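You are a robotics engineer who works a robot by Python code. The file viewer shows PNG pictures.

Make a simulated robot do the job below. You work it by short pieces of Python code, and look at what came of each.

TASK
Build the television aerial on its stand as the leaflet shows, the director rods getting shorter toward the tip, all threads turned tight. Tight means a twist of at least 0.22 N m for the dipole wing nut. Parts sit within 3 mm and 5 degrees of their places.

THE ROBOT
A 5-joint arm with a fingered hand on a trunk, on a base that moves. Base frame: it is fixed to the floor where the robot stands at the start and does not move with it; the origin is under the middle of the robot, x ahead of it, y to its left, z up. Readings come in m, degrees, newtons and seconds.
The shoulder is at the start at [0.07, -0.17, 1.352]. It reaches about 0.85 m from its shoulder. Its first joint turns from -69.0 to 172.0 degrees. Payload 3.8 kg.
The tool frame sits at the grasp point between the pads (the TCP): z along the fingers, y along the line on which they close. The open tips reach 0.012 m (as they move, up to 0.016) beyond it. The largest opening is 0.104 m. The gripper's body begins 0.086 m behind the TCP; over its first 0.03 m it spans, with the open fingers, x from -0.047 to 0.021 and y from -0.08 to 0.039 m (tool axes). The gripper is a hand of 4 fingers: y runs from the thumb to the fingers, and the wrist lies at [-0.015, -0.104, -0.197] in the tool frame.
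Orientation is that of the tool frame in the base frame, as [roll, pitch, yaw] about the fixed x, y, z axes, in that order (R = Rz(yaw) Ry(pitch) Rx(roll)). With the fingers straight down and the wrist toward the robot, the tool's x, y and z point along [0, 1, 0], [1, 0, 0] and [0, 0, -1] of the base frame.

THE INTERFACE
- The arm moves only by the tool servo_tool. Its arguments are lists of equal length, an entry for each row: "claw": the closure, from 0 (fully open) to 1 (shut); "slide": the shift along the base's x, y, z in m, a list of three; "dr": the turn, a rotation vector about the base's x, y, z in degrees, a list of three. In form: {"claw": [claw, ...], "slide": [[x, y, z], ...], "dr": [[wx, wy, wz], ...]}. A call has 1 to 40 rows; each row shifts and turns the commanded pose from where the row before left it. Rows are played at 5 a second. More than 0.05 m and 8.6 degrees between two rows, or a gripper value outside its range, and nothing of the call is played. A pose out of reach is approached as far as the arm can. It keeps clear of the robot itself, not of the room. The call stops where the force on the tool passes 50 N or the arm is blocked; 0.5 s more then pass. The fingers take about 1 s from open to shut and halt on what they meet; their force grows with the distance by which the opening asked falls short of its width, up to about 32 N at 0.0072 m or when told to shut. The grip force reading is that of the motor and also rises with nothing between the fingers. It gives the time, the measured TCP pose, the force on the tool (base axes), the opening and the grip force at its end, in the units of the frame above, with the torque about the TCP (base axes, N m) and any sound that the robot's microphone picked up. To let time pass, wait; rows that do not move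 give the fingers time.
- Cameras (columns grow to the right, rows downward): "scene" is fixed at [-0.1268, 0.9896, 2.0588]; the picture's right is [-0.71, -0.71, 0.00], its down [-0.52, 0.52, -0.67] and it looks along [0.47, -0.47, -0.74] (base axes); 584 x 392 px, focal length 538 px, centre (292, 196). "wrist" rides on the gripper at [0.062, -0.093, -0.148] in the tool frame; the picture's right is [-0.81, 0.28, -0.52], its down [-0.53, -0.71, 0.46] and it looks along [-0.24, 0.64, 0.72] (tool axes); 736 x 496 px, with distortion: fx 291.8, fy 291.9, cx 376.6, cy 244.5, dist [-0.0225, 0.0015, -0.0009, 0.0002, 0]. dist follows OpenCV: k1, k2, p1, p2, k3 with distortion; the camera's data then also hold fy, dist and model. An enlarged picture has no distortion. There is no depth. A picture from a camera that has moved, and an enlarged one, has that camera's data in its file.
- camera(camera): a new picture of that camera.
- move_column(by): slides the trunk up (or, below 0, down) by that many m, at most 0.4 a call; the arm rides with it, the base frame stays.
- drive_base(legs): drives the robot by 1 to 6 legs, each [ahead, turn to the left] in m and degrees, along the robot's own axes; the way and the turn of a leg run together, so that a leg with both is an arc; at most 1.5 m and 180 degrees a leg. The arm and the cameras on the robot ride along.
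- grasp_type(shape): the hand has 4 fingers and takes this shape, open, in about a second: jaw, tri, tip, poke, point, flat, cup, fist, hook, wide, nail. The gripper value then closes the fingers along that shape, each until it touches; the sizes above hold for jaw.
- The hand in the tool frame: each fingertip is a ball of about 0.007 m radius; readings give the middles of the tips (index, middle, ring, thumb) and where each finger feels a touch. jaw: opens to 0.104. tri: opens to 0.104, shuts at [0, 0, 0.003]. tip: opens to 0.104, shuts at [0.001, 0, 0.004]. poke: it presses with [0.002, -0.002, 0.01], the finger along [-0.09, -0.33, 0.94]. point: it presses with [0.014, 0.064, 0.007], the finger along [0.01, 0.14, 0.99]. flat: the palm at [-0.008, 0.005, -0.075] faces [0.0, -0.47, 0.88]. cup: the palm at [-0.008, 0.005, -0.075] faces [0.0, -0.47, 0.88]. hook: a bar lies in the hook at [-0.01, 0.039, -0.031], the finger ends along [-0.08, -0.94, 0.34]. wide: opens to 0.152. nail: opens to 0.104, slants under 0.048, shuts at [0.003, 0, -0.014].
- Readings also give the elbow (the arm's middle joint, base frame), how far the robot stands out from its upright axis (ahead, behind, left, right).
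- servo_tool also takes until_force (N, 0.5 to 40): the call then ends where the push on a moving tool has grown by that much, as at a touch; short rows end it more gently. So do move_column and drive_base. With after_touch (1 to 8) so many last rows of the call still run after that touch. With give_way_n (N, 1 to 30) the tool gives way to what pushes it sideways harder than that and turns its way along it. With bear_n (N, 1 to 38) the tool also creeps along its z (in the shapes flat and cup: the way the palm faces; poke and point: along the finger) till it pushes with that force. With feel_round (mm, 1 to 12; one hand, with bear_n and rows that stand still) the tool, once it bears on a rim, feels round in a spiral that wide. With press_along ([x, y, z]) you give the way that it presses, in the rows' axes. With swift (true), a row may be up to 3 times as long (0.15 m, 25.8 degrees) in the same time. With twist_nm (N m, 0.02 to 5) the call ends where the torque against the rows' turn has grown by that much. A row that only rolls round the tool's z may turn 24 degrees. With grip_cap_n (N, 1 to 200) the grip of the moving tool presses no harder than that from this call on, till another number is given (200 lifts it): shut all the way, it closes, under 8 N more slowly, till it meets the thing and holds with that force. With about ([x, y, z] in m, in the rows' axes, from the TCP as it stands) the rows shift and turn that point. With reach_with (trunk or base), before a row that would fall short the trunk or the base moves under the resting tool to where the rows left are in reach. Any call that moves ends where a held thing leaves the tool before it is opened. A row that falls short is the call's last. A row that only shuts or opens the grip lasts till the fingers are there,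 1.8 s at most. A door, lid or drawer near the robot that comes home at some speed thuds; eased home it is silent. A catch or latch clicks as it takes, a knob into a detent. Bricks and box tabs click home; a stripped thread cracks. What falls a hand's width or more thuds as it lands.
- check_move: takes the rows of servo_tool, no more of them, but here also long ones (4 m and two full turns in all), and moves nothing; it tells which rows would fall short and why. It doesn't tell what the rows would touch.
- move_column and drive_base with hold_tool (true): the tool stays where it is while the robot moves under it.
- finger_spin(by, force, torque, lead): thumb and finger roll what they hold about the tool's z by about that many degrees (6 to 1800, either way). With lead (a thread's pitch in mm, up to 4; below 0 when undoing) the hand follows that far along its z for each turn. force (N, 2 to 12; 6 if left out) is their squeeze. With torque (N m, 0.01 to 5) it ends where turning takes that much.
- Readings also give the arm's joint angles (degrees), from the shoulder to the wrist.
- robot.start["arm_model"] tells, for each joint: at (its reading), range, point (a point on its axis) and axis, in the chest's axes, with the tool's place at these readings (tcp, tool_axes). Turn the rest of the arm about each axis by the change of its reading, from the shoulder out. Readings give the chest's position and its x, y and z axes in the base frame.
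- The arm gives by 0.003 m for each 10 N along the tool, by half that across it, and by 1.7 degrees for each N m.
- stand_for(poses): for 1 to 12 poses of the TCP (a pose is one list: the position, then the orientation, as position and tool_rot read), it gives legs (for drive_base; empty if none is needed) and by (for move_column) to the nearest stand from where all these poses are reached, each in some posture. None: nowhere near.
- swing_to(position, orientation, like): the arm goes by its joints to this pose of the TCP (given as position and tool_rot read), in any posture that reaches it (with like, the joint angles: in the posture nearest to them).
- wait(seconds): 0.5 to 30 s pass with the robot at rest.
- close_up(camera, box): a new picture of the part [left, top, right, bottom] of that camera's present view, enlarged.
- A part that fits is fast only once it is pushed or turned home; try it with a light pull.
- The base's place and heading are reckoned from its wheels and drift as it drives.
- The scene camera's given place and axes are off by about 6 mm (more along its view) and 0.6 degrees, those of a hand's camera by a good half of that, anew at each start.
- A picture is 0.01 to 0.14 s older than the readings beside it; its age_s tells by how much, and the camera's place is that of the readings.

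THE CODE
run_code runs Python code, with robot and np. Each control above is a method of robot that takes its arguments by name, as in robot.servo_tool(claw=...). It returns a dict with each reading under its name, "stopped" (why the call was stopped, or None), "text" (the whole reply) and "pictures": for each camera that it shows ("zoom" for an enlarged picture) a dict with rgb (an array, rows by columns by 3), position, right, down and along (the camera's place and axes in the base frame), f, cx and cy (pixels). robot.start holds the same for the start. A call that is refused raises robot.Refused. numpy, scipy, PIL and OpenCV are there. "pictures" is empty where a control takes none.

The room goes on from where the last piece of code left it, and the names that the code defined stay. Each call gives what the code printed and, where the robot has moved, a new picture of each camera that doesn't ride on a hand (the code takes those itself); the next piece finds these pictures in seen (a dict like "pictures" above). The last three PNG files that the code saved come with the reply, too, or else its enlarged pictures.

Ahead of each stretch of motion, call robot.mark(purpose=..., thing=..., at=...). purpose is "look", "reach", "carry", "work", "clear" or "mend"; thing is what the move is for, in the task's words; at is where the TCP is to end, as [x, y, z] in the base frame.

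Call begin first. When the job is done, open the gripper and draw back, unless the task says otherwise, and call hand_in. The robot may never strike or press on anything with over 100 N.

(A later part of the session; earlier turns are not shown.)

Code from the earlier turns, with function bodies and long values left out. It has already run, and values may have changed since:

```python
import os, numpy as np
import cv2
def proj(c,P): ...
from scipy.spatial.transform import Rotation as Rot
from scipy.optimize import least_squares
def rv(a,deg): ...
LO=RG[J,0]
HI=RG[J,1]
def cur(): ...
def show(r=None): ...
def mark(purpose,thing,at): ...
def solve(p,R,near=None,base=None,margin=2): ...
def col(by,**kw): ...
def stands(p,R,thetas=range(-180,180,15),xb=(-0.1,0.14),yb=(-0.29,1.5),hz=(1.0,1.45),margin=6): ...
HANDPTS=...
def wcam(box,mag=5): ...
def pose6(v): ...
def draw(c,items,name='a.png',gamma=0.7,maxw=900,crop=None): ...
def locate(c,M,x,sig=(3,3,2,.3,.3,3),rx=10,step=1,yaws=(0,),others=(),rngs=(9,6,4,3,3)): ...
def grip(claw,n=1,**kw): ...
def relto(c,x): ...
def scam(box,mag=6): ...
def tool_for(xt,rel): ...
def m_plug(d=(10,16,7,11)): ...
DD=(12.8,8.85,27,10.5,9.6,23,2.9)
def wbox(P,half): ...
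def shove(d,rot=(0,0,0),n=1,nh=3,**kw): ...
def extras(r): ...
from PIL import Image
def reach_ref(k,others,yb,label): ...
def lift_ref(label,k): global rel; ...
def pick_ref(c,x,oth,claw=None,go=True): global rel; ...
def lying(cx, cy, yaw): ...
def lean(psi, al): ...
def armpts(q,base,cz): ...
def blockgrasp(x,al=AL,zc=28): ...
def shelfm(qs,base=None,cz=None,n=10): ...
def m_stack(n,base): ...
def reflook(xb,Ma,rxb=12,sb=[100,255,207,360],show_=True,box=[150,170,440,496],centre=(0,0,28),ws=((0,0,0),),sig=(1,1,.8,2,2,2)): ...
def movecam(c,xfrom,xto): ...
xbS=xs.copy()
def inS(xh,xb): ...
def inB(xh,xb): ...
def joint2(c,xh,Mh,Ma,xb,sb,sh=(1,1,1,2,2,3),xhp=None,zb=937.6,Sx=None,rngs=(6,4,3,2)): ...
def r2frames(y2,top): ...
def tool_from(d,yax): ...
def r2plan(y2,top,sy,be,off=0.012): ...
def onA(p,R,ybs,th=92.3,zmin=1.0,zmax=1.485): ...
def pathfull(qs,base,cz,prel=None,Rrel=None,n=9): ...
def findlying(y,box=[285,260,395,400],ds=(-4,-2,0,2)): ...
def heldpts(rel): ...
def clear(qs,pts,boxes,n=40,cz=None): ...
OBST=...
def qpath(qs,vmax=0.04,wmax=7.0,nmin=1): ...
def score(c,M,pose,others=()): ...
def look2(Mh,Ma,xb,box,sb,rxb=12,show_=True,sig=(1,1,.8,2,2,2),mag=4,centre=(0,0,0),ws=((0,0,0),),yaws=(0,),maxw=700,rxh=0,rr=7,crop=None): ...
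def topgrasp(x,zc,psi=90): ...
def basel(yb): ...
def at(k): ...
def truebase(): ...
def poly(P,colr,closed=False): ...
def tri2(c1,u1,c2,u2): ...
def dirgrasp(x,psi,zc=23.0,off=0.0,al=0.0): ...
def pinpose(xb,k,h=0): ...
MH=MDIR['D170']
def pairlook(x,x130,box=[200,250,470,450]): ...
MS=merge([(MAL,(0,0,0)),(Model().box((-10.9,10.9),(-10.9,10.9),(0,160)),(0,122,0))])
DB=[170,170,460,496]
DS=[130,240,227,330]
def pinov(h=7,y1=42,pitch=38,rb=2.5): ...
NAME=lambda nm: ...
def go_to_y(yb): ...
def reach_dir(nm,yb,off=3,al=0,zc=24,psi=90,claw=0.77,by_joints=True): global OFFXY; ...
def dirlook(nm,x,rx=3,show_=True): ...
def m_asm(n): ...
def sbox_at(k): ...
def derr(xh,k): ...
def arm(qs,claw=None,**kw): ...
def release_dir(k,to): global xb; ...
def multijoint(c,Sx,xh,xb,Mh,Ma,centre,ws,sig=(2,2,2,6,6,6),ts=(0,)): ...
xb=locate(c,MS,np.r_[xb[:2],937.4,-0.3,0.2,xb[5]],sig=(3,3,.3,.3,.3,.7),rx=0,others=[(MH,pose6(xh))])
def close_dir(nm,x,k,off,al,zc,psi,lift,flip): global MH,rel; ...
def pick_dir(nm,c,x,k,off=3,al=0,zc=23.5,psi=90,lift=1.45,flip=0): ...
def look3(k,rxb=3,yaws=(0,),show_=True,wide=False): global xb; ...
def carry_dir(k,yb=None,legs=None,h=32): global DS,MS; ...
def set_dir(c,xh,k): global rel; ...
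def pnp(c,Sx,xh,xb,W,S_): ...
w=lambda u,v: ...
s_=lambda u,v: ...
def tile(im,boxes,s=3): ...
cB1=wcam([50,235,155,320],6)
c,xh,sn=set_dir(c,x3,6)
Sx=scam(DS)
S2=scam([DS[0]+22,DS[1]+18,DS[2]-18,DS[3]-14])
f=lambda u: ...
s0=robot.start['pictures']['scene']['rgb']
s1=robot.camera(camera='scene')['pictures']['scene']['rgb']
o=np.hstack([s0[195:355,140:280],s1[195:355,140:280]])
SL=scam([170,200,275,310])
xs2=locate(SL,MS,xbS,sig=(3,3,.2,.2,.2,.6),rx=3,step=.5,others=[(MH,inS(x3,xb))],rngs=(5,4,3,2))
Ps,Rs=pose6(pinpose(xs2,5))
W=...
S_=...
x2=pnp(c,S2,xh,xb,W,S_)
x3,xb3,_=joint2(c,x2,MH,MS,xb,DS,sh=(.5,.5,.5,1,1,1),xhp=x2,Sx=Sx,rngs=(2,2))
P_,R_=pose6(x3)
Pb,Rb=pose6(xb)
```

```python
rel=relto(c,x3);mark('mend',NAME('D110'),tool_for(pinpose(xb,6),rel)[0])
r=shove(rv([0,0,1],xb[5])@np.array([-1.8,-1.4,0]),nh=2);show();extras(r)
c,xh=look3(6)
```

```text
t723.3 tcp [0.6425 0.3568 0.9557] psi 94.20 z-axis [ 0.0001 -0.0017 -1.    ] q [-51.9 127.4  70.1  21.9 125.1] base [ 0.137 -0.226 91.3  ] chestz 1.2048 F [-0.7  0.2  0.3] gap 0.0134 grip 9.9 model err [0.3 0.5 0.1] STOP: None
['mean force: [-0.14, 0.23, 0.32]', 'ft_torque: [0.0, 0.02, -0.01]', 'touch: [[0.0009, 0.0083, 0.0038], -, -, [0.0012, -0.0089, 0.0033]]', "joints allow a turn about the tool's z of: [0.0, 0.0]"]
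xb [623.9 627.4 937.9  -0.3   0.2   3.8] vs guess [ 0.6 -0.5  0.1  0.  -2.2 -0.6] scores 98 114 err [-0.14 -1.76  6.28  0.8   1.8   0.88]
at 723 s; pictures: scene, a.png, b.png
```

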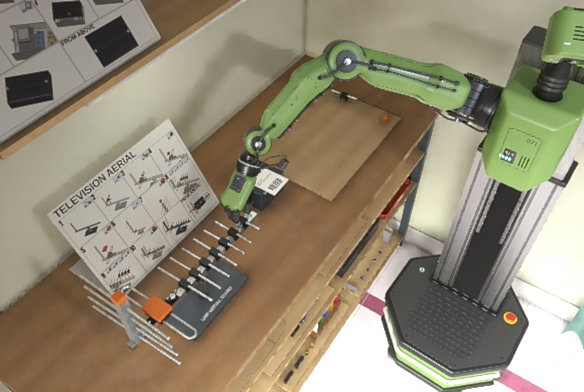

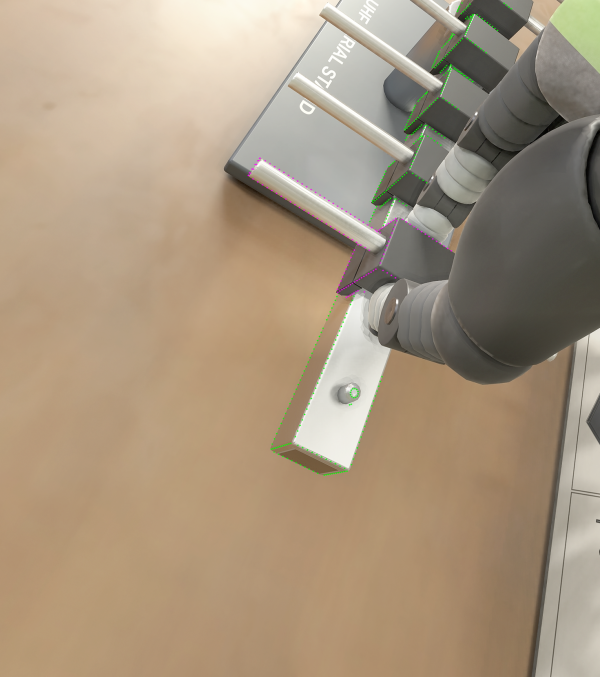

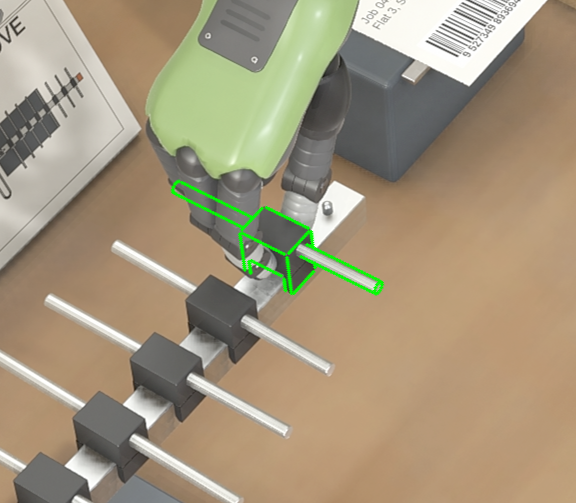

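```python
rel=relto(c,xh)
r=shove(rv([0,0,1],xb[5])@np.array([0.1,1.4,0]),nh=2);show();extras(r)
c,xh=look3(6)
```

```text
t724.1 tcp [0.6428 0.3592 0.9569] psi 94.20 z-axis [ 0.0001 -0.0017 -1.    ] q [-51.9 127.8  69.5  22.5 125.5] base [ 0.137 -0.226 91.3  ] chestz 1.2028 F [-0.1 -0.4  0. ] gap 0.0134 grip 10.2 model err [-1.3 -0.4  0.9] STOP: None
['mean force: [0.31, -0.25, 0.1]', 'ft_torque: [0.03, 0.03, 0.01]', 'touch: [[0.0011, 0.0086, 0.0041], -, -, [0.001, -0.0095, 0.0032]]', "joints allow a turn about the tool's z of: [0.0, 0.0]"]
xb [625.7 626.6 937.5  -0.2   0.2   3.6] vs guess [ 0.1 -0.2  0.1 -0.3 -0.3 -0.7] scores 99 119 err [-0.38  0.76  6.45  0.48  1.43  0.23]
at 724 s; pictures: scene, a.png, b.png
```

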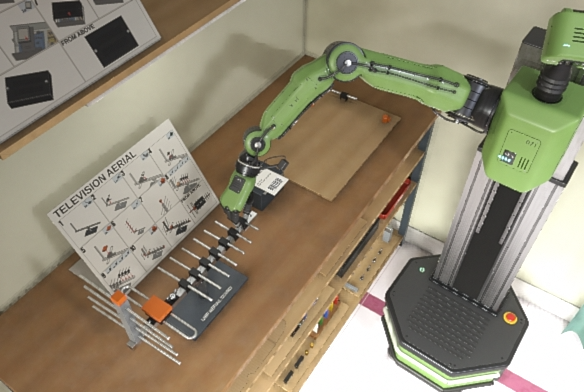

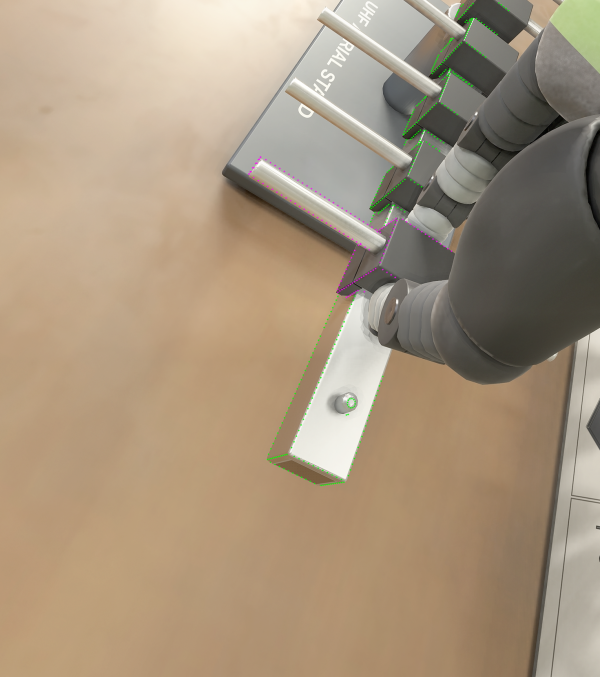

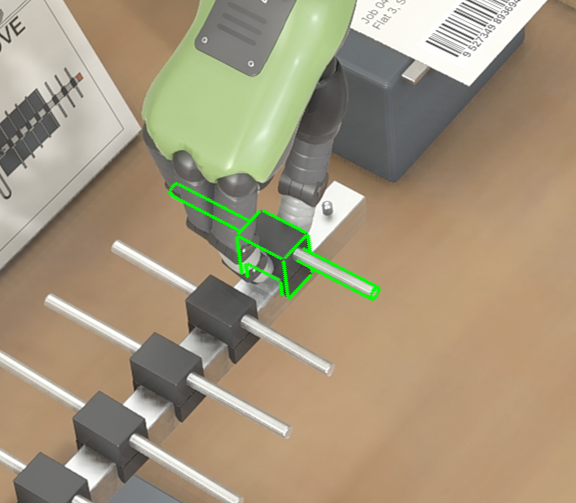

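```python
rel=relto(c,xh);mark('work',NAME('D110'),tool_for(pinpose(xb,6),rel)[0]);z0=cur()[0][2]
r=col(-0.0095,until_force=5);show();extras(r);print('went',round(z0-cur()[0][2],4))
c,xh=look3(6)
```

```text
t725.5 tcp [0.6445 0.359  0.9485] psi 94.20 z-axis [ 0.0017  0.0001 -1.    ] q [-51.9 127.8  69.3  22.6 125.5] base [ 0.137 -0.226 91.3  ] chestz 1.1929 F [-1.2  0.   2.3] gap 0.0134 grip 9.9 model err [-1.6 -0.1  0.5] STOP: the force on the tool changed by as much as was asked; the commanded pose is now the measured one
['ft_torque: [0.02, 0.03, -0.02]', 'touch: [[0.0022, 0.0098, 0.0048], -, -, [0.0011, -0.0089, 0.0036]]']
went 0.0084
xb [623.5 626.7 937.3  -0.2   0.2   3.7] vs guess [-0.  -0.8  0.1 -1.8  0.3  0.5] scores 72 135 err [ 0.56  0.19  0.02 -1.34  1.7   0.62]
at 726 s; pictures: scene, a.png, b.png
```

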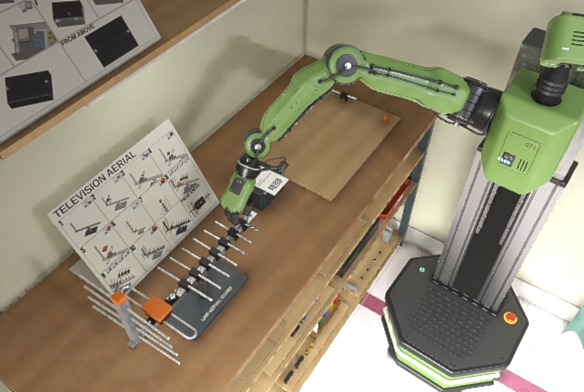

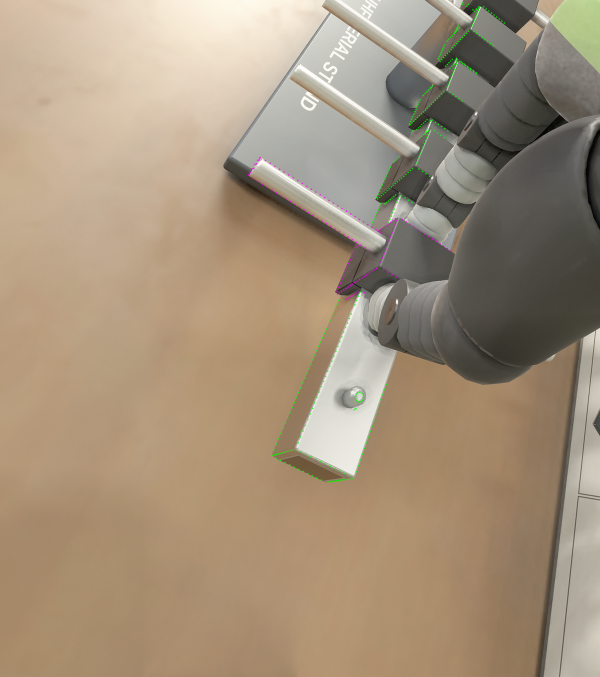

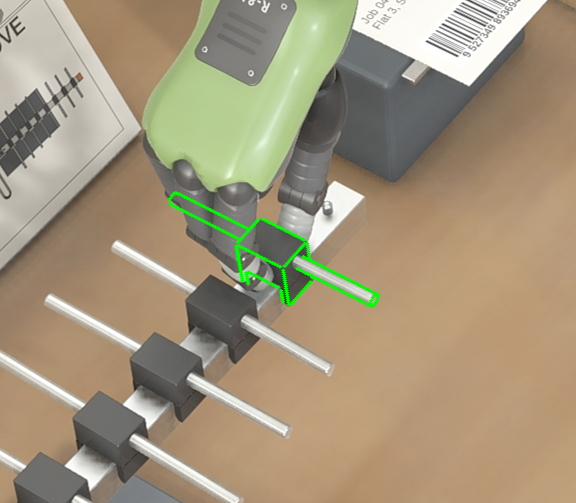

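```python
rel=relto(c,xh);z0=cur()[0][2]
r=col(-0.003,until_force=6);show();extras(r);print('went',round(z0-cur()[0][2],4))
c,xh=look3(6)
```

```text
t726.2 tcp [0.6444 0.359  0.9484] psi 94.10 z-axis [ 0.0052  0.0004 -1.    ] q [-52.  127.8  69.3  22.3 125.6] base [ 0.137 -0.226 91.3  ] chestz 1.1929 F [-0.4  0.5  5.6] gap 0.0134 grip 9.9 model err [-1.  -0.1  0.4] STOP: None
['ft_torque: [0.1, 0.08, 0.0]', 'touch: [[0.0014, 0.0101, 0.0067], -, -, [0.0008, -0.0104, 0.0029]]']
went 0.0001
xb [624.2 628.  937.7  -0.2  -0.    3.6] vs guess [-0.3  0.1 -0.2  0.   0.6 -1. ] scores 79 135 err [ 0.45  0.11  0.05 -1.3   2.41 -0.28]
at 726 s; pictures: scene, a.png, b.png
```

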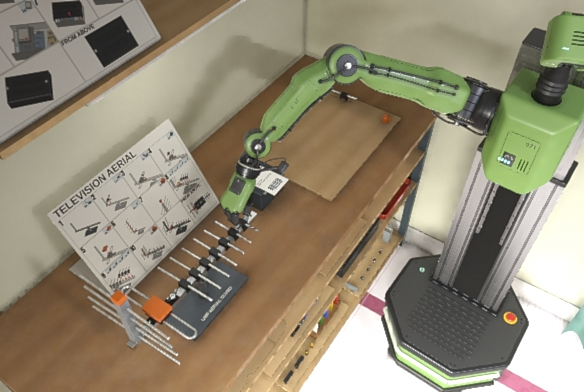

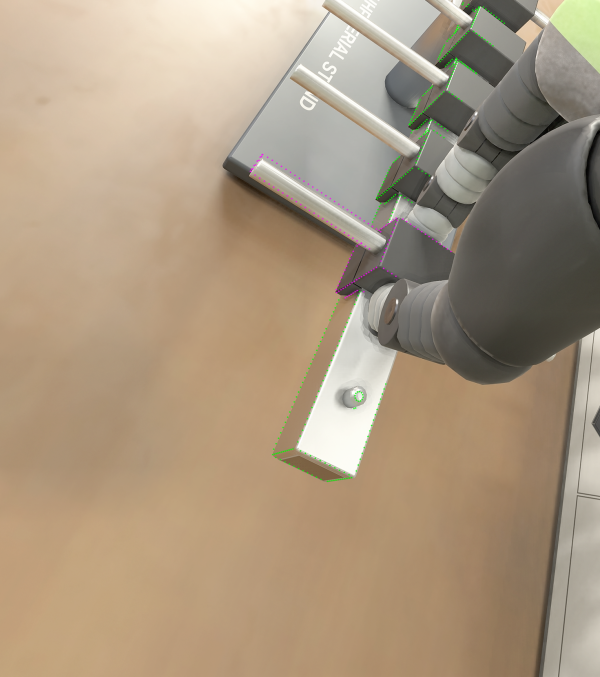

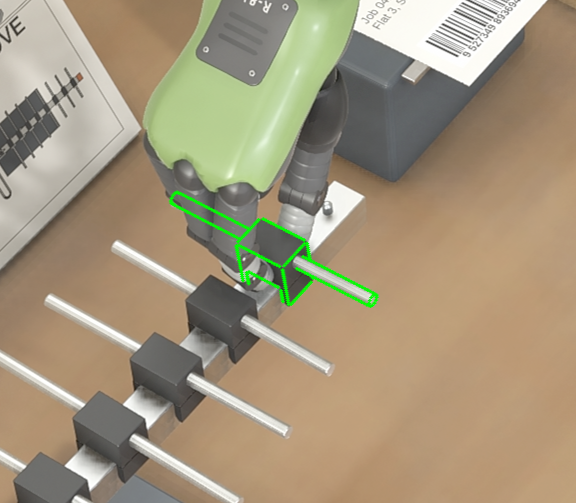

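```python
mark('mend',NAME('D110'),cur()[0]+[0,0,0.006])
col(0.003);grip(0.79,1);col(0.006);show();r=grip(1.0,2,grip_cap_n=12);show();extras(r)
mark('work',NAME('D110'),cur()[0]-[0,0,0.002]);z0=cur()[0][2]
r=col(-0.0055,until_force=8);show();extras(r);print('went',round(z0-cur()[0][2],4))
c=wcam(DB,5);rel=relto(c,pinpose(xb,6));c,xh=look3(6)
```

```text
t728.9 tcp [0.644  0.3592 0.9546] psi 94.30 z-axis [-0.  0. -1.] q [-51.8 127.8  69.3  22.8 125.5] base [ 0.137 -0.226 91.3  ] chestz 1.1975 F [-0.5 -1.   1.8] gap 0.0232 grip 0.1 model err [-1.3 -0.8 -0.6] STOP: None
t730.4 tcp [0.644  0.3594 0.9542] psi 94.30 z-axis [-0.  0. -1.] q [-51.8 127.8  69.3  22.8 125.5] base [ 0.137 -0.226 91.3  ] chestz 1.1974 F [ 0.3 -0.2 -0.5] gap 0.0125 grip 11.9 model err [-1.3 -0.7 -0.5] STOP: None
['mean force: [0.02, -0.21, 0.28]', 'ft_torque: [0.0, -0.01, -0.03]', 'touch: [[0.0011, 0.0086, 0.0042], -, -, [-0.0001, -0.0107, 0.0025]]', "joints allow a turn about the tool's z of: [0.0, 0.0]"]
t731.6 tcp [0.6448 0.36   0.9526] psi 94.20 z-axis [ 0.0067  0.004  -1.    ] q [-51.7 127.9  69.   22.9 125.6] base [ 0.137 -0.226 91.3  ] chestz 1.1933 F [-1.2 -1.8  3.9] gap 0.0134 grip 12.4 model err [-1.9 -0.1  0.3] STOP: the force on the tool changed by as much as was asked; the commanded pose is now the measured one
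['ft_torque: [0.01, -0.02, 0.02]', 'touch: [[0.0025, 0.0064, 0.0045], -, -, [0.0009, -0.0106, 0.0035]]', 'heard: snap']
went 0.0016
xb [623.4 627.8 937.6   0.    0.3   3.8] vs guess [-0.  -0.3 -1.5 -1.1  0.2  2.2] scores 88 126 err [ 0.07 -0.02 -0.22 -1.15 -0.03  2.08]
at 732 s; pictures: scene, a.png, b.png
```

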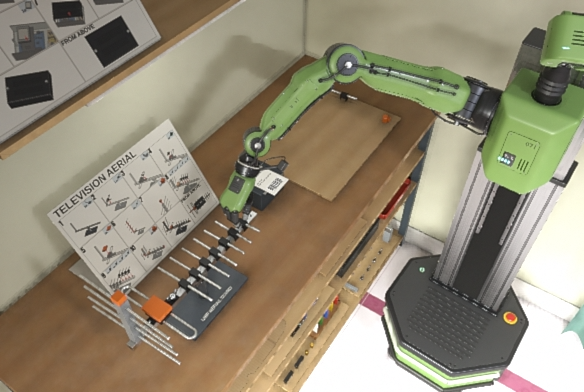

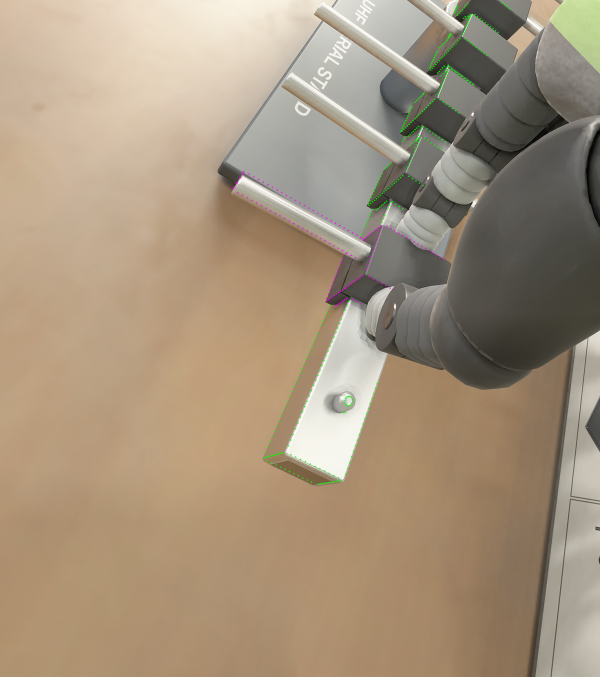

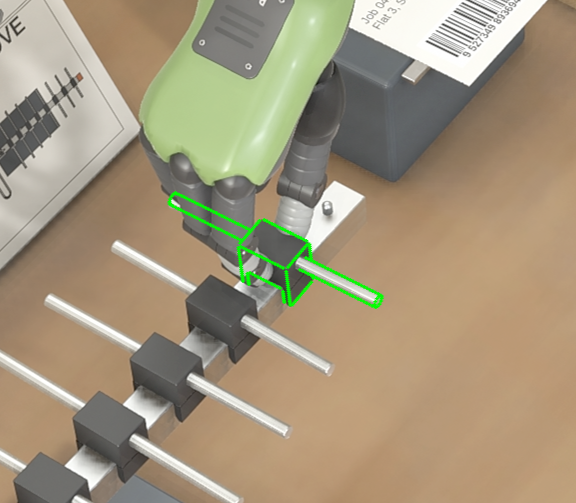

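```python
cT2=wcam(wbox(pose6(xb)[0]+pose6(xb)[1]@np.array([0,-324,-8])/1000,(32,24)),6);xbT2=xb.copy()
Image.fromarray((255*(cT2['rgb']/255.)**0.8).astype(np.uint8)).resize((cT2['rgb'].shape[1]*3,cT2['rgb'].shape[0]*3),Image.BICUBIC).save('a.png')
# plug fit by marked corners (virtual sharp corners)
def plugpts(d):
    a,l,s,ls=d;return a,l,s,ls
WB=[(lambda a,l,s,ls:(a,0,a),(338,121)),(lambda a,l,s,ls:(a,-l,a),(531,161)),(lambda a,l,s,ls:(-a,-l,a),(447,340)),(lambda a,l,s,ls:(-a,0,a),(229,303)),
    (lambda a,l,s,ls:(-a,0,-a),(275,375)),(lambda a,l,s,ls:(-a,-l,-a),(459,408)),(lambda a,l,s,ls:(a,-l,-a),(547,243)),(lambda a,l,s,ls:(s,ls,s),(178,141)),(lambda a,l,s,ls:(-s,ls,s),(107,258)),(lambda a,l,s,ls:(-s,ls,-s),(145,303))]
def rsB(v):
    P_,R_=pose6(np.r_[v[0],v[1],829.5+v[3],0,0,v[2]]);return np.concatenate([proj(cB1,P_+R_@np.array(g(*v[3:]))/1000)-u for g,u in WB])
for sg in(1,):
    s=least_squares(rsB,[616,-370,119,9.6,15.5,6.3,11]);print(s.x.round(2),s.fun.round(1))
```

```text
[ 614.84 -364.31  115.41    9.69   15.43    6.     10.8 ] [ 0.8  1.9  1.5  1.7 -6.8  0.5  1.1  2.5 -2.8 -0.2  5.5 -3.5  1.8 -6.8  3.2  2.3  0.5 -0.7 -4.3  1.1]
at 732 s; pictures: a.png
```

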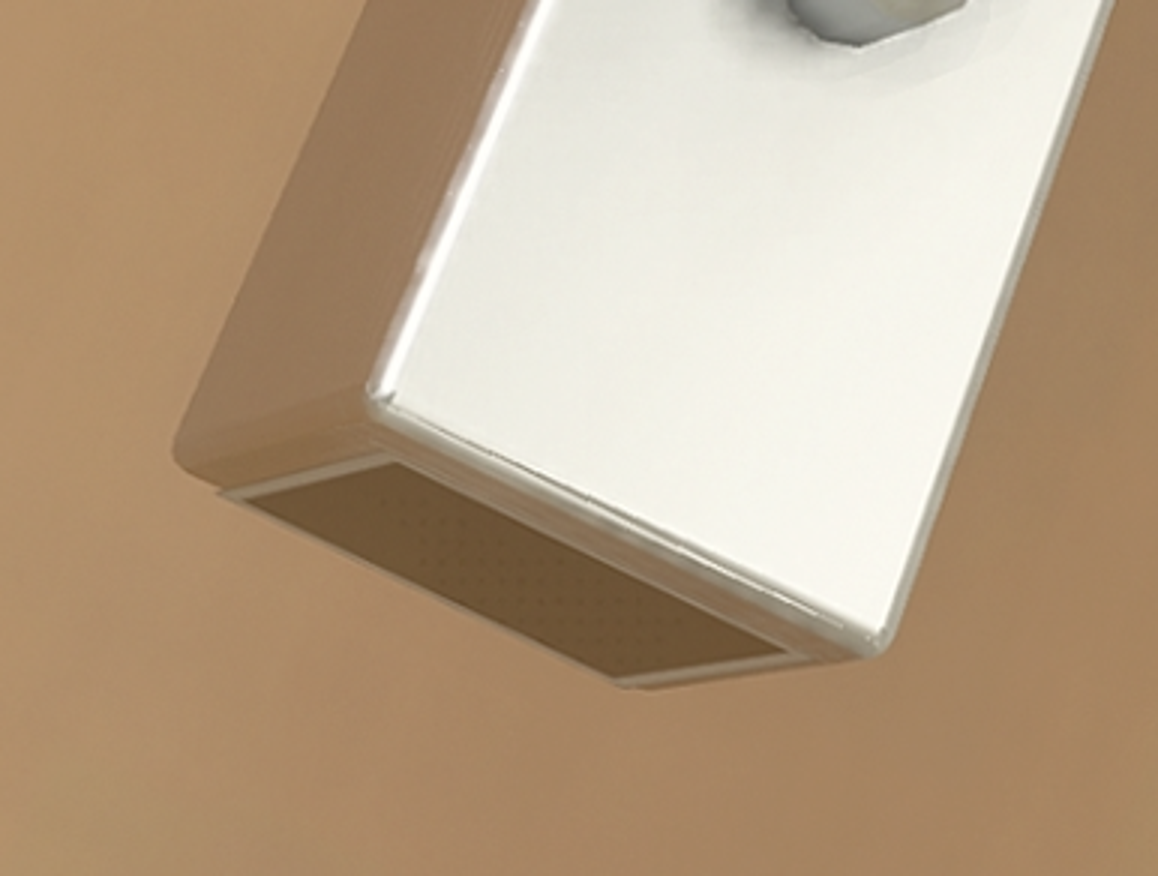

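```python
def onplane(c,u,P0,n):
    d=c['along']+c['right']*(u[0]-c['cx'])/c['f']+c['down']*(u[1]-c['cy'])/c['f'];t=(P0-c['position'])@n/(d@n);return c['position']+t*d
Pb,Rb=pose6(xbT2)
for yy in(-324,-325):
    print([list((Rb.T@(onplane(cT2,f(u),Pb+Rb@[0,yy/1000,0],Rb[:,1])-Pb)*1000).round(1)[[0,2]]) for u in[(243,500),(622,682),(792,655),(394,461),(365,402),(893,655),(168,462)]])
print(OBST);print(HANDPTS)
import time;t0=time.time();solve(*cur());print(time.time()-t0)
```

```text
[[np.float64(-5.0), np.float64(-20.6)], [np.float64(9.1), np.float64(-20.7)], [np.float64(8.9), np.float64(-7.1)], [np.float64(-5.1), np.float64(-7.0)], [np.float64(-8.1), np.float64(-2.0)], [np.float64(9.7), np.float64(-1.6)], [np.float64(-7.8), np.float64(-20.3)]]
[[np.float64(-6.5), np.float64(-15.4)], [np.float64(7.1), np.float64(-15.5)], [np.float64(7.0), np.float64(-2.3)], [np.float64(-6.6), np.float64(-2.2)], [np.float64(-9.5), np.float64(2.6)], [np.float64(7.8), np.float64(3.1)], [np.float64(-9.2), np.float64(-15.1)]]
[((0.717, 0.08, 0.8), (0.86, 0.195, 0.897)), ((0.655, 0.1, 0.885), (0.81, 0.175, 0.9)), ((0.63, 0.27, 0.9), (0.67, 0.76, 0.947)), ((0.5, -0.5, 0.8), (1.0, 0.7, 0.83))]
[[ 0.     0.045  0.011]
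 [ 0.    -0.045  0.011]
 [ 0.024  0.06  -0.06 ]
 [-0.047  0.06  -0.06 ]
 [ 0.02  -0.07  -0.06 ]
 [ 0.075 -0.093 -0.135]]
0.027650833129882812
at 732 s; pictures: none, as the robot has not moved
```

```python
PD=(9.7,15.4,6.3,11);MP=m_plug(PD)
def pluggrasp(x,s,lam,yc=-7.7,zc=1.0):
    """tool pose for a plug at pose x; s=+1: spigot toward tool +x; lam: the wrist leans away from the spigot"""
    P_,R_=pose6(x);l=np.radians(lam);z=np.array([0,np.sin(l),-np.cos(l)]);xx=s*np.array([0,np.cos(l),np.sin(l)]);Rl=np.column_stack([xx,np.cross(z,xx),z])
    return P_+R_@(np.array([0,yc,zc])-3.6*z)/1000,R_@Rl
def endpose(xb,end,k=0,out=0.0):
    Pb,Rb=pose6(xb)
    if end=='tip': P_=Pb+Rb@np.array([0,-324-out,-9])/1000;R_=Rb
    else: P_=Pb+Rb@np.array([0,145+out,-9])/1000;R_=Rb@rv([0,0,1],180)
    R_=R_@rv([0,1,0],90*k);return np.r_[P_*1000,Rot.from_matrix(R_).as_euler('xyz',degrees=True)]
xPB=np.array([614.8,-364.3,839.2,0,0,115.4]);xPA=np.array([872,-272,839.2,0,0,112.])
def summ(S):
    if not len(S): return '-'
    o=[]
    for br,m in(('A',S[:,8]>0),('B',S[:,8]<=0)):
        s=S[m]
        if len(s): o.append('%s n%d th%s Y %.2f..%.2f z %.2f..%.2f'%(br,len(s),sorted(set(int(t) for t in s[:,0])),s[:,2].min(),s[:,2].max(),s[:,3].min(),s[:,3].max()))
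    return ' | '.join(o)
import warnings;warnings.filterwarnings('ignore')
t0=time.time();RES={}
for nm,x_ in(('pickA',xPA),('pickB',xPB),('tip',endpose(xb,'tip')),('rear',endpose(xb,'rear'))):
  for s in(1,-1):
    for lam in(0,15,30,45):
        S_=stands(*pluggrasp(x_,s,lam),thetas=range(-30,151,10),xb=(0.11,0.148),hz=(0.9,1.43));RES[nm,s,lam]=S_;print(nm,s,lam,summ(S_))
print(time.time()-t0)
```

```text
pickA 1 0 A n125 th[60, 70, 80] Y -0.29..-0.17 z 0.93..1.14
pickA 1 15 -
pickA 1 30 -
pickA 1 45 -
pickA -1 0 A n1083 th[30, 40, 50, 60, 70] Y -0.29..0.26 z 0.94..1.42
pickA -1 15 A n557 th[40, 50, 60, 70] Y -0.29..0.19 z 0.95..1.34
pickA -1 30 A n106 th[60, 70, 80, 90] Y -0.28..0.09 z 0.98..1.21
pickA -1 45 -
pickB 1 0 A n284 th[0, 10, 20, 30, 110] Y -0.29..0.10 z 0.95..1.40
pickB 1 15 A n103 th[20, 30] Y -0.29..-0.16 z 1.06..1.19
pickB 1 30 A n105 th[30] Y -0.29..-0.24 z 0.90..1.14
pickB 1 45 A n131 th[30] Y -0.26..-0.23 z 0.91..1.07
pickB -1 0 A n1419 th[-10, 0, 10, 20, 30, 40, 50] Y -0.29..0.42 z 0.97..1.43 | B n54 th[40, 50, 60, 70] Y 0.28..0.38 z 0.97..1.03
pickB -1 15 A n1098 th[0, 10, 20, 30, 40, 50] Y -0.29..0.41 z 0.95..1.43
pickB -1 30 A n756 th[10, 20, 30, 40, 50] Y -0.25..0.40 z 0.99..1.43
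pickB -1 45 A n544 th[20, 30, 40, 50] Y -0.19..0.38 z 1.02..1.43
tip 1 0 A n1880 th[-10, 0, 10, 20, 30, 40, 50, 60, 70, 80, 90, 100] Y -0.29..0.97 z 0.91..1.43 | B n516 th[0, 20, 30, 40, 50, 60, 70, 80, 90] Y 0.43..0.96 z 0.92..1.43
tip 1 15 A n2174 th[-10, 0, 10, 20, 30, 40, 50, 60, 70, 80, 90, 100] Y -0.29..0.92 z 0.90..1.43 | B n217 th[30, 40, 50, 60, 70, 80, 90] Y 0.53..0.90 z 1.03..1.43
tip 1 30 A n2649 th[0, 10, 20, 30, 40, 50, 60, 70, 80, 90, 100, 110] Y -0.29..0.87 z 0.90..1.43 | B n74 th[30, 50, 60, 70] Y 0.61..0.84 z 1.04..1.43
tip 1 45 A n2365 th[0, 10, 20, 30, 40, 50, 60, 70, 80, 90, 100, 110] Y -0.29..0.83 z 0.90..1.43 | B n235 th[40, 50, 60, 70, 80, 90, 100, 110] Y -0.28..0.78 z 1.07..1.43
tip -1 0 A n263 th[10, 70, 80, 90, 100] Y -0.20..0.76 z 0.95..1.37
tip -1 15 A n993 th[50, 60, 70, 80, 90, 100, 110, 120, 130] Y -0.26..0.19 z 0.90..1.29
tip -1 30 A n1541 th[30, 40, 50, 60, 70, 80, 90, 100, 110, 120, 130] Y -0.29..0.36 z 0.90..1.39 | B n332 th[30, 40, 50, 60, 70, 80, 90, 100, 110, 120, 130] Y -0.12..0.37 z 1.06..1.43
tip -1 45 A n1116 th[30, 40, 50, 60, 70, 80, 90, 100, 110, 120] Y -0.29..0.39 z 0.90..1.30 | B n1268 th[10, 20, 30, 40, 50, 60, 70, 80, 90, 100, 110, 120] Y -0.24..0.57 z 0.96..1.43
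rear 1 0 A n368 th[10, 70, 80, 90, 100, 110] Y 0.23..1.31 z 0.93..1.36
rear 1 15 A n25 th[10, 20, 30, 90] Y 0.33..1.39 z 1.06..1.43
rear 1 30 A n41 th[20, 30, 50] Y 1.35..1.47 z 0.96..1.38
rear 1 45 A n46 th[20, 30, 40] Y 1.43..1.50 z 0.96..1.27
rear -1 0 A n2741 th[-10, 0, 10, 20, 30, 40, 50, 60, 70, 80, 90, 100, 110, 120, 130, 140, 150] Y 0.04..1.46 z 0.90..1.43 | B n445 th[0, 10, 20, 30, 40, 50, 60, 70, 80] Y 0.91..1.46 z 0.93..1.43
rear -1 15 A n2450 th[-10, 0, 10, 20, 30, 40, 50, 60, 70, 80, 90, 100, 110, 120, 130, 140, 150] Y 0.09..1.50 z 0.95..1.43 | B n895 th[-20, -10, 0, 10, 20, 30, 40, 50, 60, 70, 80] Y 1.03..1.50 z 0.90..1.43
rear -1 30 A n2439 th[-10, 0, 10, 20, 30, 40, 50, 60, 70, 80, 90, 100, 110, 120, 130, 140] Y 0.14..1.50 z 1.06..1.43 | B n1082 th[-30, -20, -10, 0, 50, 60, 70, 80, 90] Y 1.13..1.49 z 1.04..1.43
rear -1 45 A n2260 th[-10, 0, 10, 20, 30, 40, 50, 60, 70, 80, 110, 120, 130, 150] Y 0.21..1.50 z 0.93..1.43 | B n997 th[-30, -20, -10, 0, 40, 50, 60, 70, 80] Y 1.23..1.50 z 1.11..1.43
76.54172706604004
at 732 s; pictures: none, as the robot has not moved
```

```python
def det(x_,s,lam,Y,th,X=0.137,margin=4,**kw):
    S_=solve(*pluggrasp(x_,s,lam,**kw),base=[X,Y,th],margin=margin)
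    return ' ; '.join('z%.2f %s E%s'%(z,q.round(0).astype(int).tolist(),(rv([0,0,1],th)@E+[X,Y,z]).round(2).tolist()) for z,q,E in S_ if 0.75<z<1.48)
print('pickA +1')
for lam in(-10,-5,0,5):
  for th in(65,70,75,80,85): print(lam,th,det(xPA,1,lam,-0.226,th))
print('tip +1')
for lam in(-5,0,5):
  for th in(70,75,80,85,91): print(lam,th,det(endpose(xb,'tip'),1,lam,-0.226,th))
print('pickA -1')
for lam in(15,30):
  for th in(60,70,80,90): print(lam,th,det(xPA,-1,lam,-0.226,th))
print('tip -1')
for lam in(15,30):
  for th in(60,70,80,90): print(lam,th,det(endpose(xb,'tip'),-1,lam,-0.226,th))
```

```text
pickA +1
-10 65 z1.17 [-56, 92, 37, 74, 48] E[0.64, -0.35, 1.16]
-10 70 z1.18 [-57, 87, 30, 77, 47] E[0.64, -0.33, 1.15]
-10 75 z1.18 [-57, 81, 23, 82, 45] E[0.64, -0.31, 1.13]
-10 80 z1.17 [-56, 77, 12, 90, 45] E[0.63, -0.29, 1.1]
-10 85 z1.11 [125, 105, 6, -105, -133] E[0.63, -0.29, 1.08]
-5 65 z1.13 [-57, 96, 30, 83, 54] E[0.65, -0.34, 1.13]
-5 70 z1.14 [-58, 90, 24, 87, 52] E[0.64, -0.32, 1.12]
-5 75 z1.13 [-58, 85, 14, 94, 52] E[0.64, -0.3, 1.09]
-5 80 
-5 85 
0 65 z1.05 [-57, 101, 17, 100, 62] E[0.65, -0.31, 1.06] ; z1.01 [-56, 103, 11, 106, 64] E[0.65, -0.3, 1.03]
0 70 
0 75 
0 80 
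0 85 
5 65 
5 70 
5 75 
5 80 
5 85 
tip +1
-5 70 
-5 75 
-5 80 
-5 85 
-5 91 
0 70 
0 75 
0 80 
0 85 
0 91 
5 70 
5 75 
5 80 
5 85 
5 91 z1.31 [22, 37, 83, -95, 77] E[0.51, -0.02, 1.07]
pickA -1
15 60 z1.29 [35, 47, 31, -93, 86] E[0.61, -0.24, 1.11]
15 70 
15 80 
15 90 
30 60 
30 70 z1.16 [41, 62, 25, -108, 68] E[0.65, -0.2, 1.06]
30 80 
30 90 
tip -1
15 60 
15 70 
15 80 
15 90 
30 60 
30 70 
30 80 
30 90
at 732 s; pictures: none, as the robot has not moved
```

```python
for th in(20,30,40,50,60):
  for Y in(0.0,0.1,0.2,0.3,0.38):
    print(th,Y,'pickB',det(xPB,-1,30,Y,th),'|| rear',det(endpose(xb,'rear'),-1,30,Y,th))
for th in(70,80,91,100):
  for Y in(0.15,0.2,0.3,0.4,0.5,0.7): print(th,Y,'rear',det(endpose(xb,'rear'),-1,30,Y,th))
print(LO,HI)
```

```text
20 0.0 pickB  || rear 
20 0.1 pickB z1.34 [3, 43, 71, -93, 64] E[0.38, -0.24, 1.1] || rear 
20 0.2 pickB z1.37 [11, 46, 42, -70, 58] E[0.42, -0.14, 1.15] || rear 
20 0.3 pickB z1.30 [28, 55, 16, -54, 43] E[0.47, -0.05, 1.14] ; z0.88 [54, 78, 58, -107, 10] E[0.44, -0.12, 0.86] || rear 
20 0.38 pickB z1.12 [45, 69, 15, -62, 21] E[0.47, -0.02, 1.06] ; z1.00 [51, 75, 30, -79, 13] E[0.45, -0.03, 0.97] || rear 
30 0.0 pickB z1.40 [-3, 38, 70, -94, 77] E[0.4, -0.29, 1.13] || rear 
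30 0.1 pickB z1.45 [4, 41, 40, -69, 72] E[0.43, -0.18, 1.19] || rear 
30 0.2 pickB z1.41 [18, 48, 7, -47, 60] E[0.49, -0.08, 1.2] || rear 
30 0.3 pickB z0.83 [58, 91, 49, -104, 4] E[0.46, -0.1, 0.86] || rear 
30 0.38 pickB z0.97 [55, 87, 18, -73, 8] E[0.48, -0.01, 0.98] || rear 
40 0.0 pickB  || rear 
40 0.1 pickB  || rear 
40 0.2 pickB  || rear 
40 0.3 pickB z0.81 [59, 102, 37, -98, 1] E[0.48, -0.07, 0.87] || rear 
40 0.38 pickB  || rear 
50 0.0 pickB  || rear 
50 0.1 pickB  || rear 
50 0.2 pickB  || rear 
50 0.3 pickB z0.81 [58, 112, 22, -87, -1] E[0.49, -0.03, 0.9] || rear 
50 0.38 pickB  || rear 
60 0.0 pickB  || rear 
60 0.1 pickB  || rear 
60 0.2 pickB  || rear 
60 0.3 pickB  || rear 
60 0.38 pickB  || rear 
70 0.15 rear 
70 0.2 rear 
70 0.3 rear 
70 0.4 rear 
70 0.5 rear 
70 0.7 rear 
80 0.15 rear 
80 0.2 rear 
80 0.3 rear 
80 0.4 rear 
80 0.5 rear 
80 0.7 rear z1.42 [-33, 43, 117, -106, 83] E[0.53, 0.59, 1.2]
91 0.15 rear 
91 0.2 rear 
91 0.3 rear 
91 0.4 rear 
91 0.5 rear 
91 0.7 rear 
100 0.15 rear 
100 0.2 rear 
100 0.3 rear 
100 0.4 rear z1.42 [3, 40, 78, -108, 74] E[0.5, 0.58, 1.16]
100 0.5 rear 
100 0.7 rear 
[ -66.  -23.    2. -115. -172.] [170. 147. 144. 115. 172.]
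at 732 s; pictures: none, as the robot has not moved
```

```python
def reps(S,ths=None,n=4,X=(0.128,0.146),mmin=8):
    S=S[(S[:,1]>X[0])&(S[:,1]<X[1])];m=np.minimum(S[:,4:9]-LO,HI-S[:,4:9]).min(1);S=S[m>mmin]
    for th in sorted(set(S[:,0])):
        if ths is not None and th not in ths: continue
        s=S[S[:,0]==th];s=s[np.argsort(s[:,2])];last=[]
        for r_ in s:
            if any(abs(r_[2]-l[2])<0.06 and np.abs(r_[4:9]-l[4:9]).max()<30 for l in last): continue
            last.append(r_);print('  th%d Y%.2f z%.2f'%(th,r_[2],r_[3]),r_[4:9].round(0).astype(int).tolist(),'E',r_[9:12].round(2).tolist())
for key,ths in [(('tip',1,0),(50,60,70,80,90,100)),(('tip',1,15),(60,70,80,90,100)),(('tip',-1,30),(60,70,80,90,100)),(('rear',-1,30),(20,30,60,80,90,100))]:
    print(key);reps(RES[key],ths)
```

```text
('tip', 1, 0)
  th50 Y0.19 z1.31 [-2, 29, 128, -102, 54] E [0.44, 0.04, 1.01]
  th50 Y0.25 z1.39 [-19, 35, 122, -81, 64] E [0.42, 0.02, 1.12]
  th50 Y0.31 z1.43 [-31, 42, 118, -68, 75] E [0.43, 0.02, 1.2]
  th50 Y0.36 z1.38 [-57, 78, 126, -62, 117] E [0.55, 0.06, 1.32]
  th50 Y0.88 z1.08 [127, 109, 44, -107, -72] E [0.49, 0.54, 1.04]
  th50 Y0.88 z1.32 [135, 122, 12, -71, -87] E [0.44, 0.53, 1.22]
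  th60 Y0.11 z1.30 [0, 32, 126, -107, 62] E [0.48, 0.02, 1.01]
  th60 Y0.17 z1.37 [-18, 37, 124, -90, 73] E [0.48, -0.0, 1.11]
  th60 Y0.24 z1.43 [-31, 44, 118, -74, 84] E [0.47, 0.01, 1.2]
  th60 Y0.30 z1.42 [-47, 59, 120, -66, 103] E [0.52, 0.03, 1.28]
  th60 Y0.80 z1.43 [145, 133, 18, -65, -92] E [0.45, 0.51, 1.25]
  th60 Y0.84 z1.14 [132, 120, 52, -107, -75] E [0.5, 0.54, 1.04]
  th70 Y0.03 z1.31 [3, 34, 118, -106, 69] E [0.51, 0.01, 1.03]
  th70 Y0.09 z1.38 [-14, 37, 118, -93, 79] E [0.51, -0.01, 1.11]
  th70 Y0.15 z1.43 [-27, 42, 116, -81, 89] E [0.51, -0.0, 1.19]
  th70 Y0.24 z1.43 [-51, 60, 120, -69, 114] E [0.57, 0.04, 1.3]
  th70 Y0.74 z1.43 [155, 139, 44, -78, -93] E [0.48, 0.54, 1.21]
  th80 Y-0.09 z1.30 [13, 36, 104, -106, 71] E [0.52, 0.01, 1.04]
  th80 Y-0.02 z1.39 [-4, 36, 106, -95, 81] E [0.52, -0.01, 1.11]
  th80 Y0.69 z1.33 [155, 139, 68, -96, -85] E [0.5, 0.56, 1.12]
  th90 Y-0.21 z1.27 [26, 39, 86, -104, 71] E [0.51, 0.01, 1.04]
  th90 Y-0.15 z1.40 [8, 37, 86, -90, 82] E [0.51, -0.01, 1.13]
  th100 Y-0.29 z1.31 [29, 42, 66, -92, 76] E [0.5, -0.0, 1.1]
('tip', 1, 15)
  th60 Y0.04 z1.31 [3, 26, 120, -92, 67] E [0.46, -0.02, 1.0]
  th60 Y0.10 z1.37 [-13, 31, 120, -78, 76] E [0.46, -0.05, 1.08]
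  th60 Y0.16 z1.42 [-25, 38, 116, -64, 86] E [0.46, -0.04, 1.16]
  th60 Y0.21 z1.34 [-57, 90, 132, -64, 145] E [0.63, 0.03, 1.31]
  th60 Y0.22 z1.41 [-39, 53, 118, -56, 104] E [0.5, -0.03, 1.24]
  th60 Y0.74 z1.42 [146, 133, 18, -76, -83] E [0.45, 0.46, 1.24]
  th60 Y0.79 z1.22 [139, 124, 44, -107, -72] E [0.49, 0.5, 1.1]
  th70 Y-0.06 z1.29 [10, 29, 112, -95, 73] E [0.49, -0.03, 1.0]
  th70 Y0.00 z1.37 [-6, 33, 112, -81, 82] E [0.49, -0.05, 1.08]
  th70 Y0.06 z1.40 [-19, 38, 114, -73, 91] E [0.5, -0.06, 1.14]
  th70 Y0.12 z1.41 [-33, 48, 118, -66, 105] E [0.53, -0.05, 1.2]
  th70 Y0.16 z1.36 [-57, 83, 128, -66, 146] E [0.64, 0.03, 1.31]
  th70 Y0.68 z1.42 [156, 139, 44, -89, -84] E [0.49, 0.49, 1.2]
  th80 Y-0.17 z1.26 [21, 32, 100, -98, 76] E [0.51, -0.03, 1.0]
  th80 Y-0.11 z1.37 [3, 34, 100, -82, 86] E [0.51, -0.06, 1.09]
  th80 Y-0.05 z1.41 [-10, 37, 104, -76, 94] E [0.52, -0.06, 1.14]
  th80 Y0.06 z1.43 [-33, 49, 112, -67, 114] E [0.56, -0.04, 1.23]
  th80 Y0.11 z1.39 [-55, 73, 122, -66, 144] E [0.63, 0.03, 1.31]
  th80 Y0.62 z1.36 [160, 139, 68, -104, -79] E [0.51, 0.51, 1.13]
  th90 Y-0.29 z1.20 [36, 37, 82, -97, 75] E [0.5, -0.03, 1.0]
  th90 Y-0.22 z1.36 [14, 36, 84, -81, 88] E [0.51, -0.06, 1.1]
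  th90 Y-0.16 z1.43 [1, 37, 86, -73, 95] E [0.52, -0.06, 1.15]
  th90 Y0.05 z1.43 [-51, 63, 112, -63, 142] E [0.62, 0.02, 1.31]
  th100 Y-0.29 z1.42 [17, 38, 60, -65, 94] E [0.49, -0.05, 1.18]
('tip', -1, 30)
  th60 Y0.04 z1.05 [-27, 130, 92, 70, 26] E [0.61, -0.0, 1.23]
  th60 Y0.10 z1.24 [-52, 120, 90, 57, 3] E [0.64, 0.07, 1.32]
  th70 Y-0.05 z1.03 [-27, 128, 84, 71, 32] E [0.62, -0.02, 1.2]
  th70 Y0.02 z1.24 [-50, 116, 88, 55, 9] E [0.66, 0.05, 1.32]
  th80 Y-0.13 z1.02 [-29, 125, 72, 75, 36] E [0.62, -0.02, 1.18]
  th80 Y-0.07 z1.23 [-48, 112, 80, 58, 15] E [0.65, 0.03, 1.29]
  th80 Y-0.01 z1.31 [-56, 105, 82, 53, 4] E [0.66, 0.06, 1.33]
  th90 Y-0.21 z1.01 [-32, 122, 56, 82, 39] E [0.6, -0.02, 1.14]
  th90 Y-0.15 z1.23 [-48, 107, 70, 61, 18] E [0.64, 0.02, 1.28]
  th90 Y-0.08 z1.31 [-55, 99, 72, 58, 8] E [0.64, 0.05, 1.31]
  th100 Y-0.27 z1.02 [-37, 116, 40, 88, 38] E [0.58, -0.01, 1.12]
  th100 Y-0.20 z1.24 [-49, 100, 58, 67, 19] E [0.62, 0.02, 1.26]
  th100 Y-0.14 z1.30 [-54, 93, 60, 64, 10] E [0.62, 0.05, 1.29]
('rear', -1, 30)
  th20 Y1.02 z1.28 [-11, 43, 134, -98, 24] E [0.31, 0.66, 1.03]
  th20 Y1.08 z1.35 [-27, 53, 124, -77, 40] E [0.3, 0.67, 1.15]
  th20 Y1.15 z1.38 [-36, 62, 114, -62, 52] E [0.3, 0.7, 1.24]
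  th20 Y1.17 z1.36 [-57, 91, 116, -59, 87] E [0.4, 0.72, 1.34]
  th20 Y1.21 z1.41 [-39, 66, 102, -49, 56] E [0.3, 0.76, 1.28]
  th20 Y1.32 z1.43 [-41, 68, 80, -26, 59] E [0.3, 0.86, 1.31]
  th20 Y1.38 z1.42 [-42, 69, 68, -14, 61] E [0.32, 0.92, 1.32]
  th20 Y1.44 z1.39 [-45, 73, 56, -1, 66] E [0.33, 0.99, 1.3]
  th30 Y0.99 z1.31 [-24, 52, 134, -96, 44] E [0.36, 0.62, 1.1]
  th30 Y1.05 z1.36 [-41, 65, 126, -79, 64] E [0.37, 0.64, 1.23]
  th30 Y1.45 z1.43 [-38, 62, 34, 11, 60] E [0.36, 1.04, 1.29]
  th60 Y0.83 z1.35 [-38, 53, 132, -107, 75] E [0.5, 0.58, 1.17]
  th60 Y0.89 z1.38 [-55, 61, 130, -95, 92] E [0.53, 0.62, 1.26]
  th60 Y1.37 z1.39 [161, 132, 48, -61, -120] E [0.48, 1.14, 1.18]
  th60 Y1.43 z1.10 [132, 123, 60, -91, -95] E [0.49, 1.12, 1.0]
  th80 Y0.69 z1.42 [-32, 43, 116, -107, 82] E [0.52, 0.59, 1.19]
  th80 Y1.25 z1.27 [161, 137, 88, -88, -107] E [0.53, 1.14, 1.05]
  th100 Y0.40 z1.43 [4, 40, 76, -107, 73] E [0.49, 0.58, 1.17]
at 732 s; pictures: none, as the robot has not moved
```

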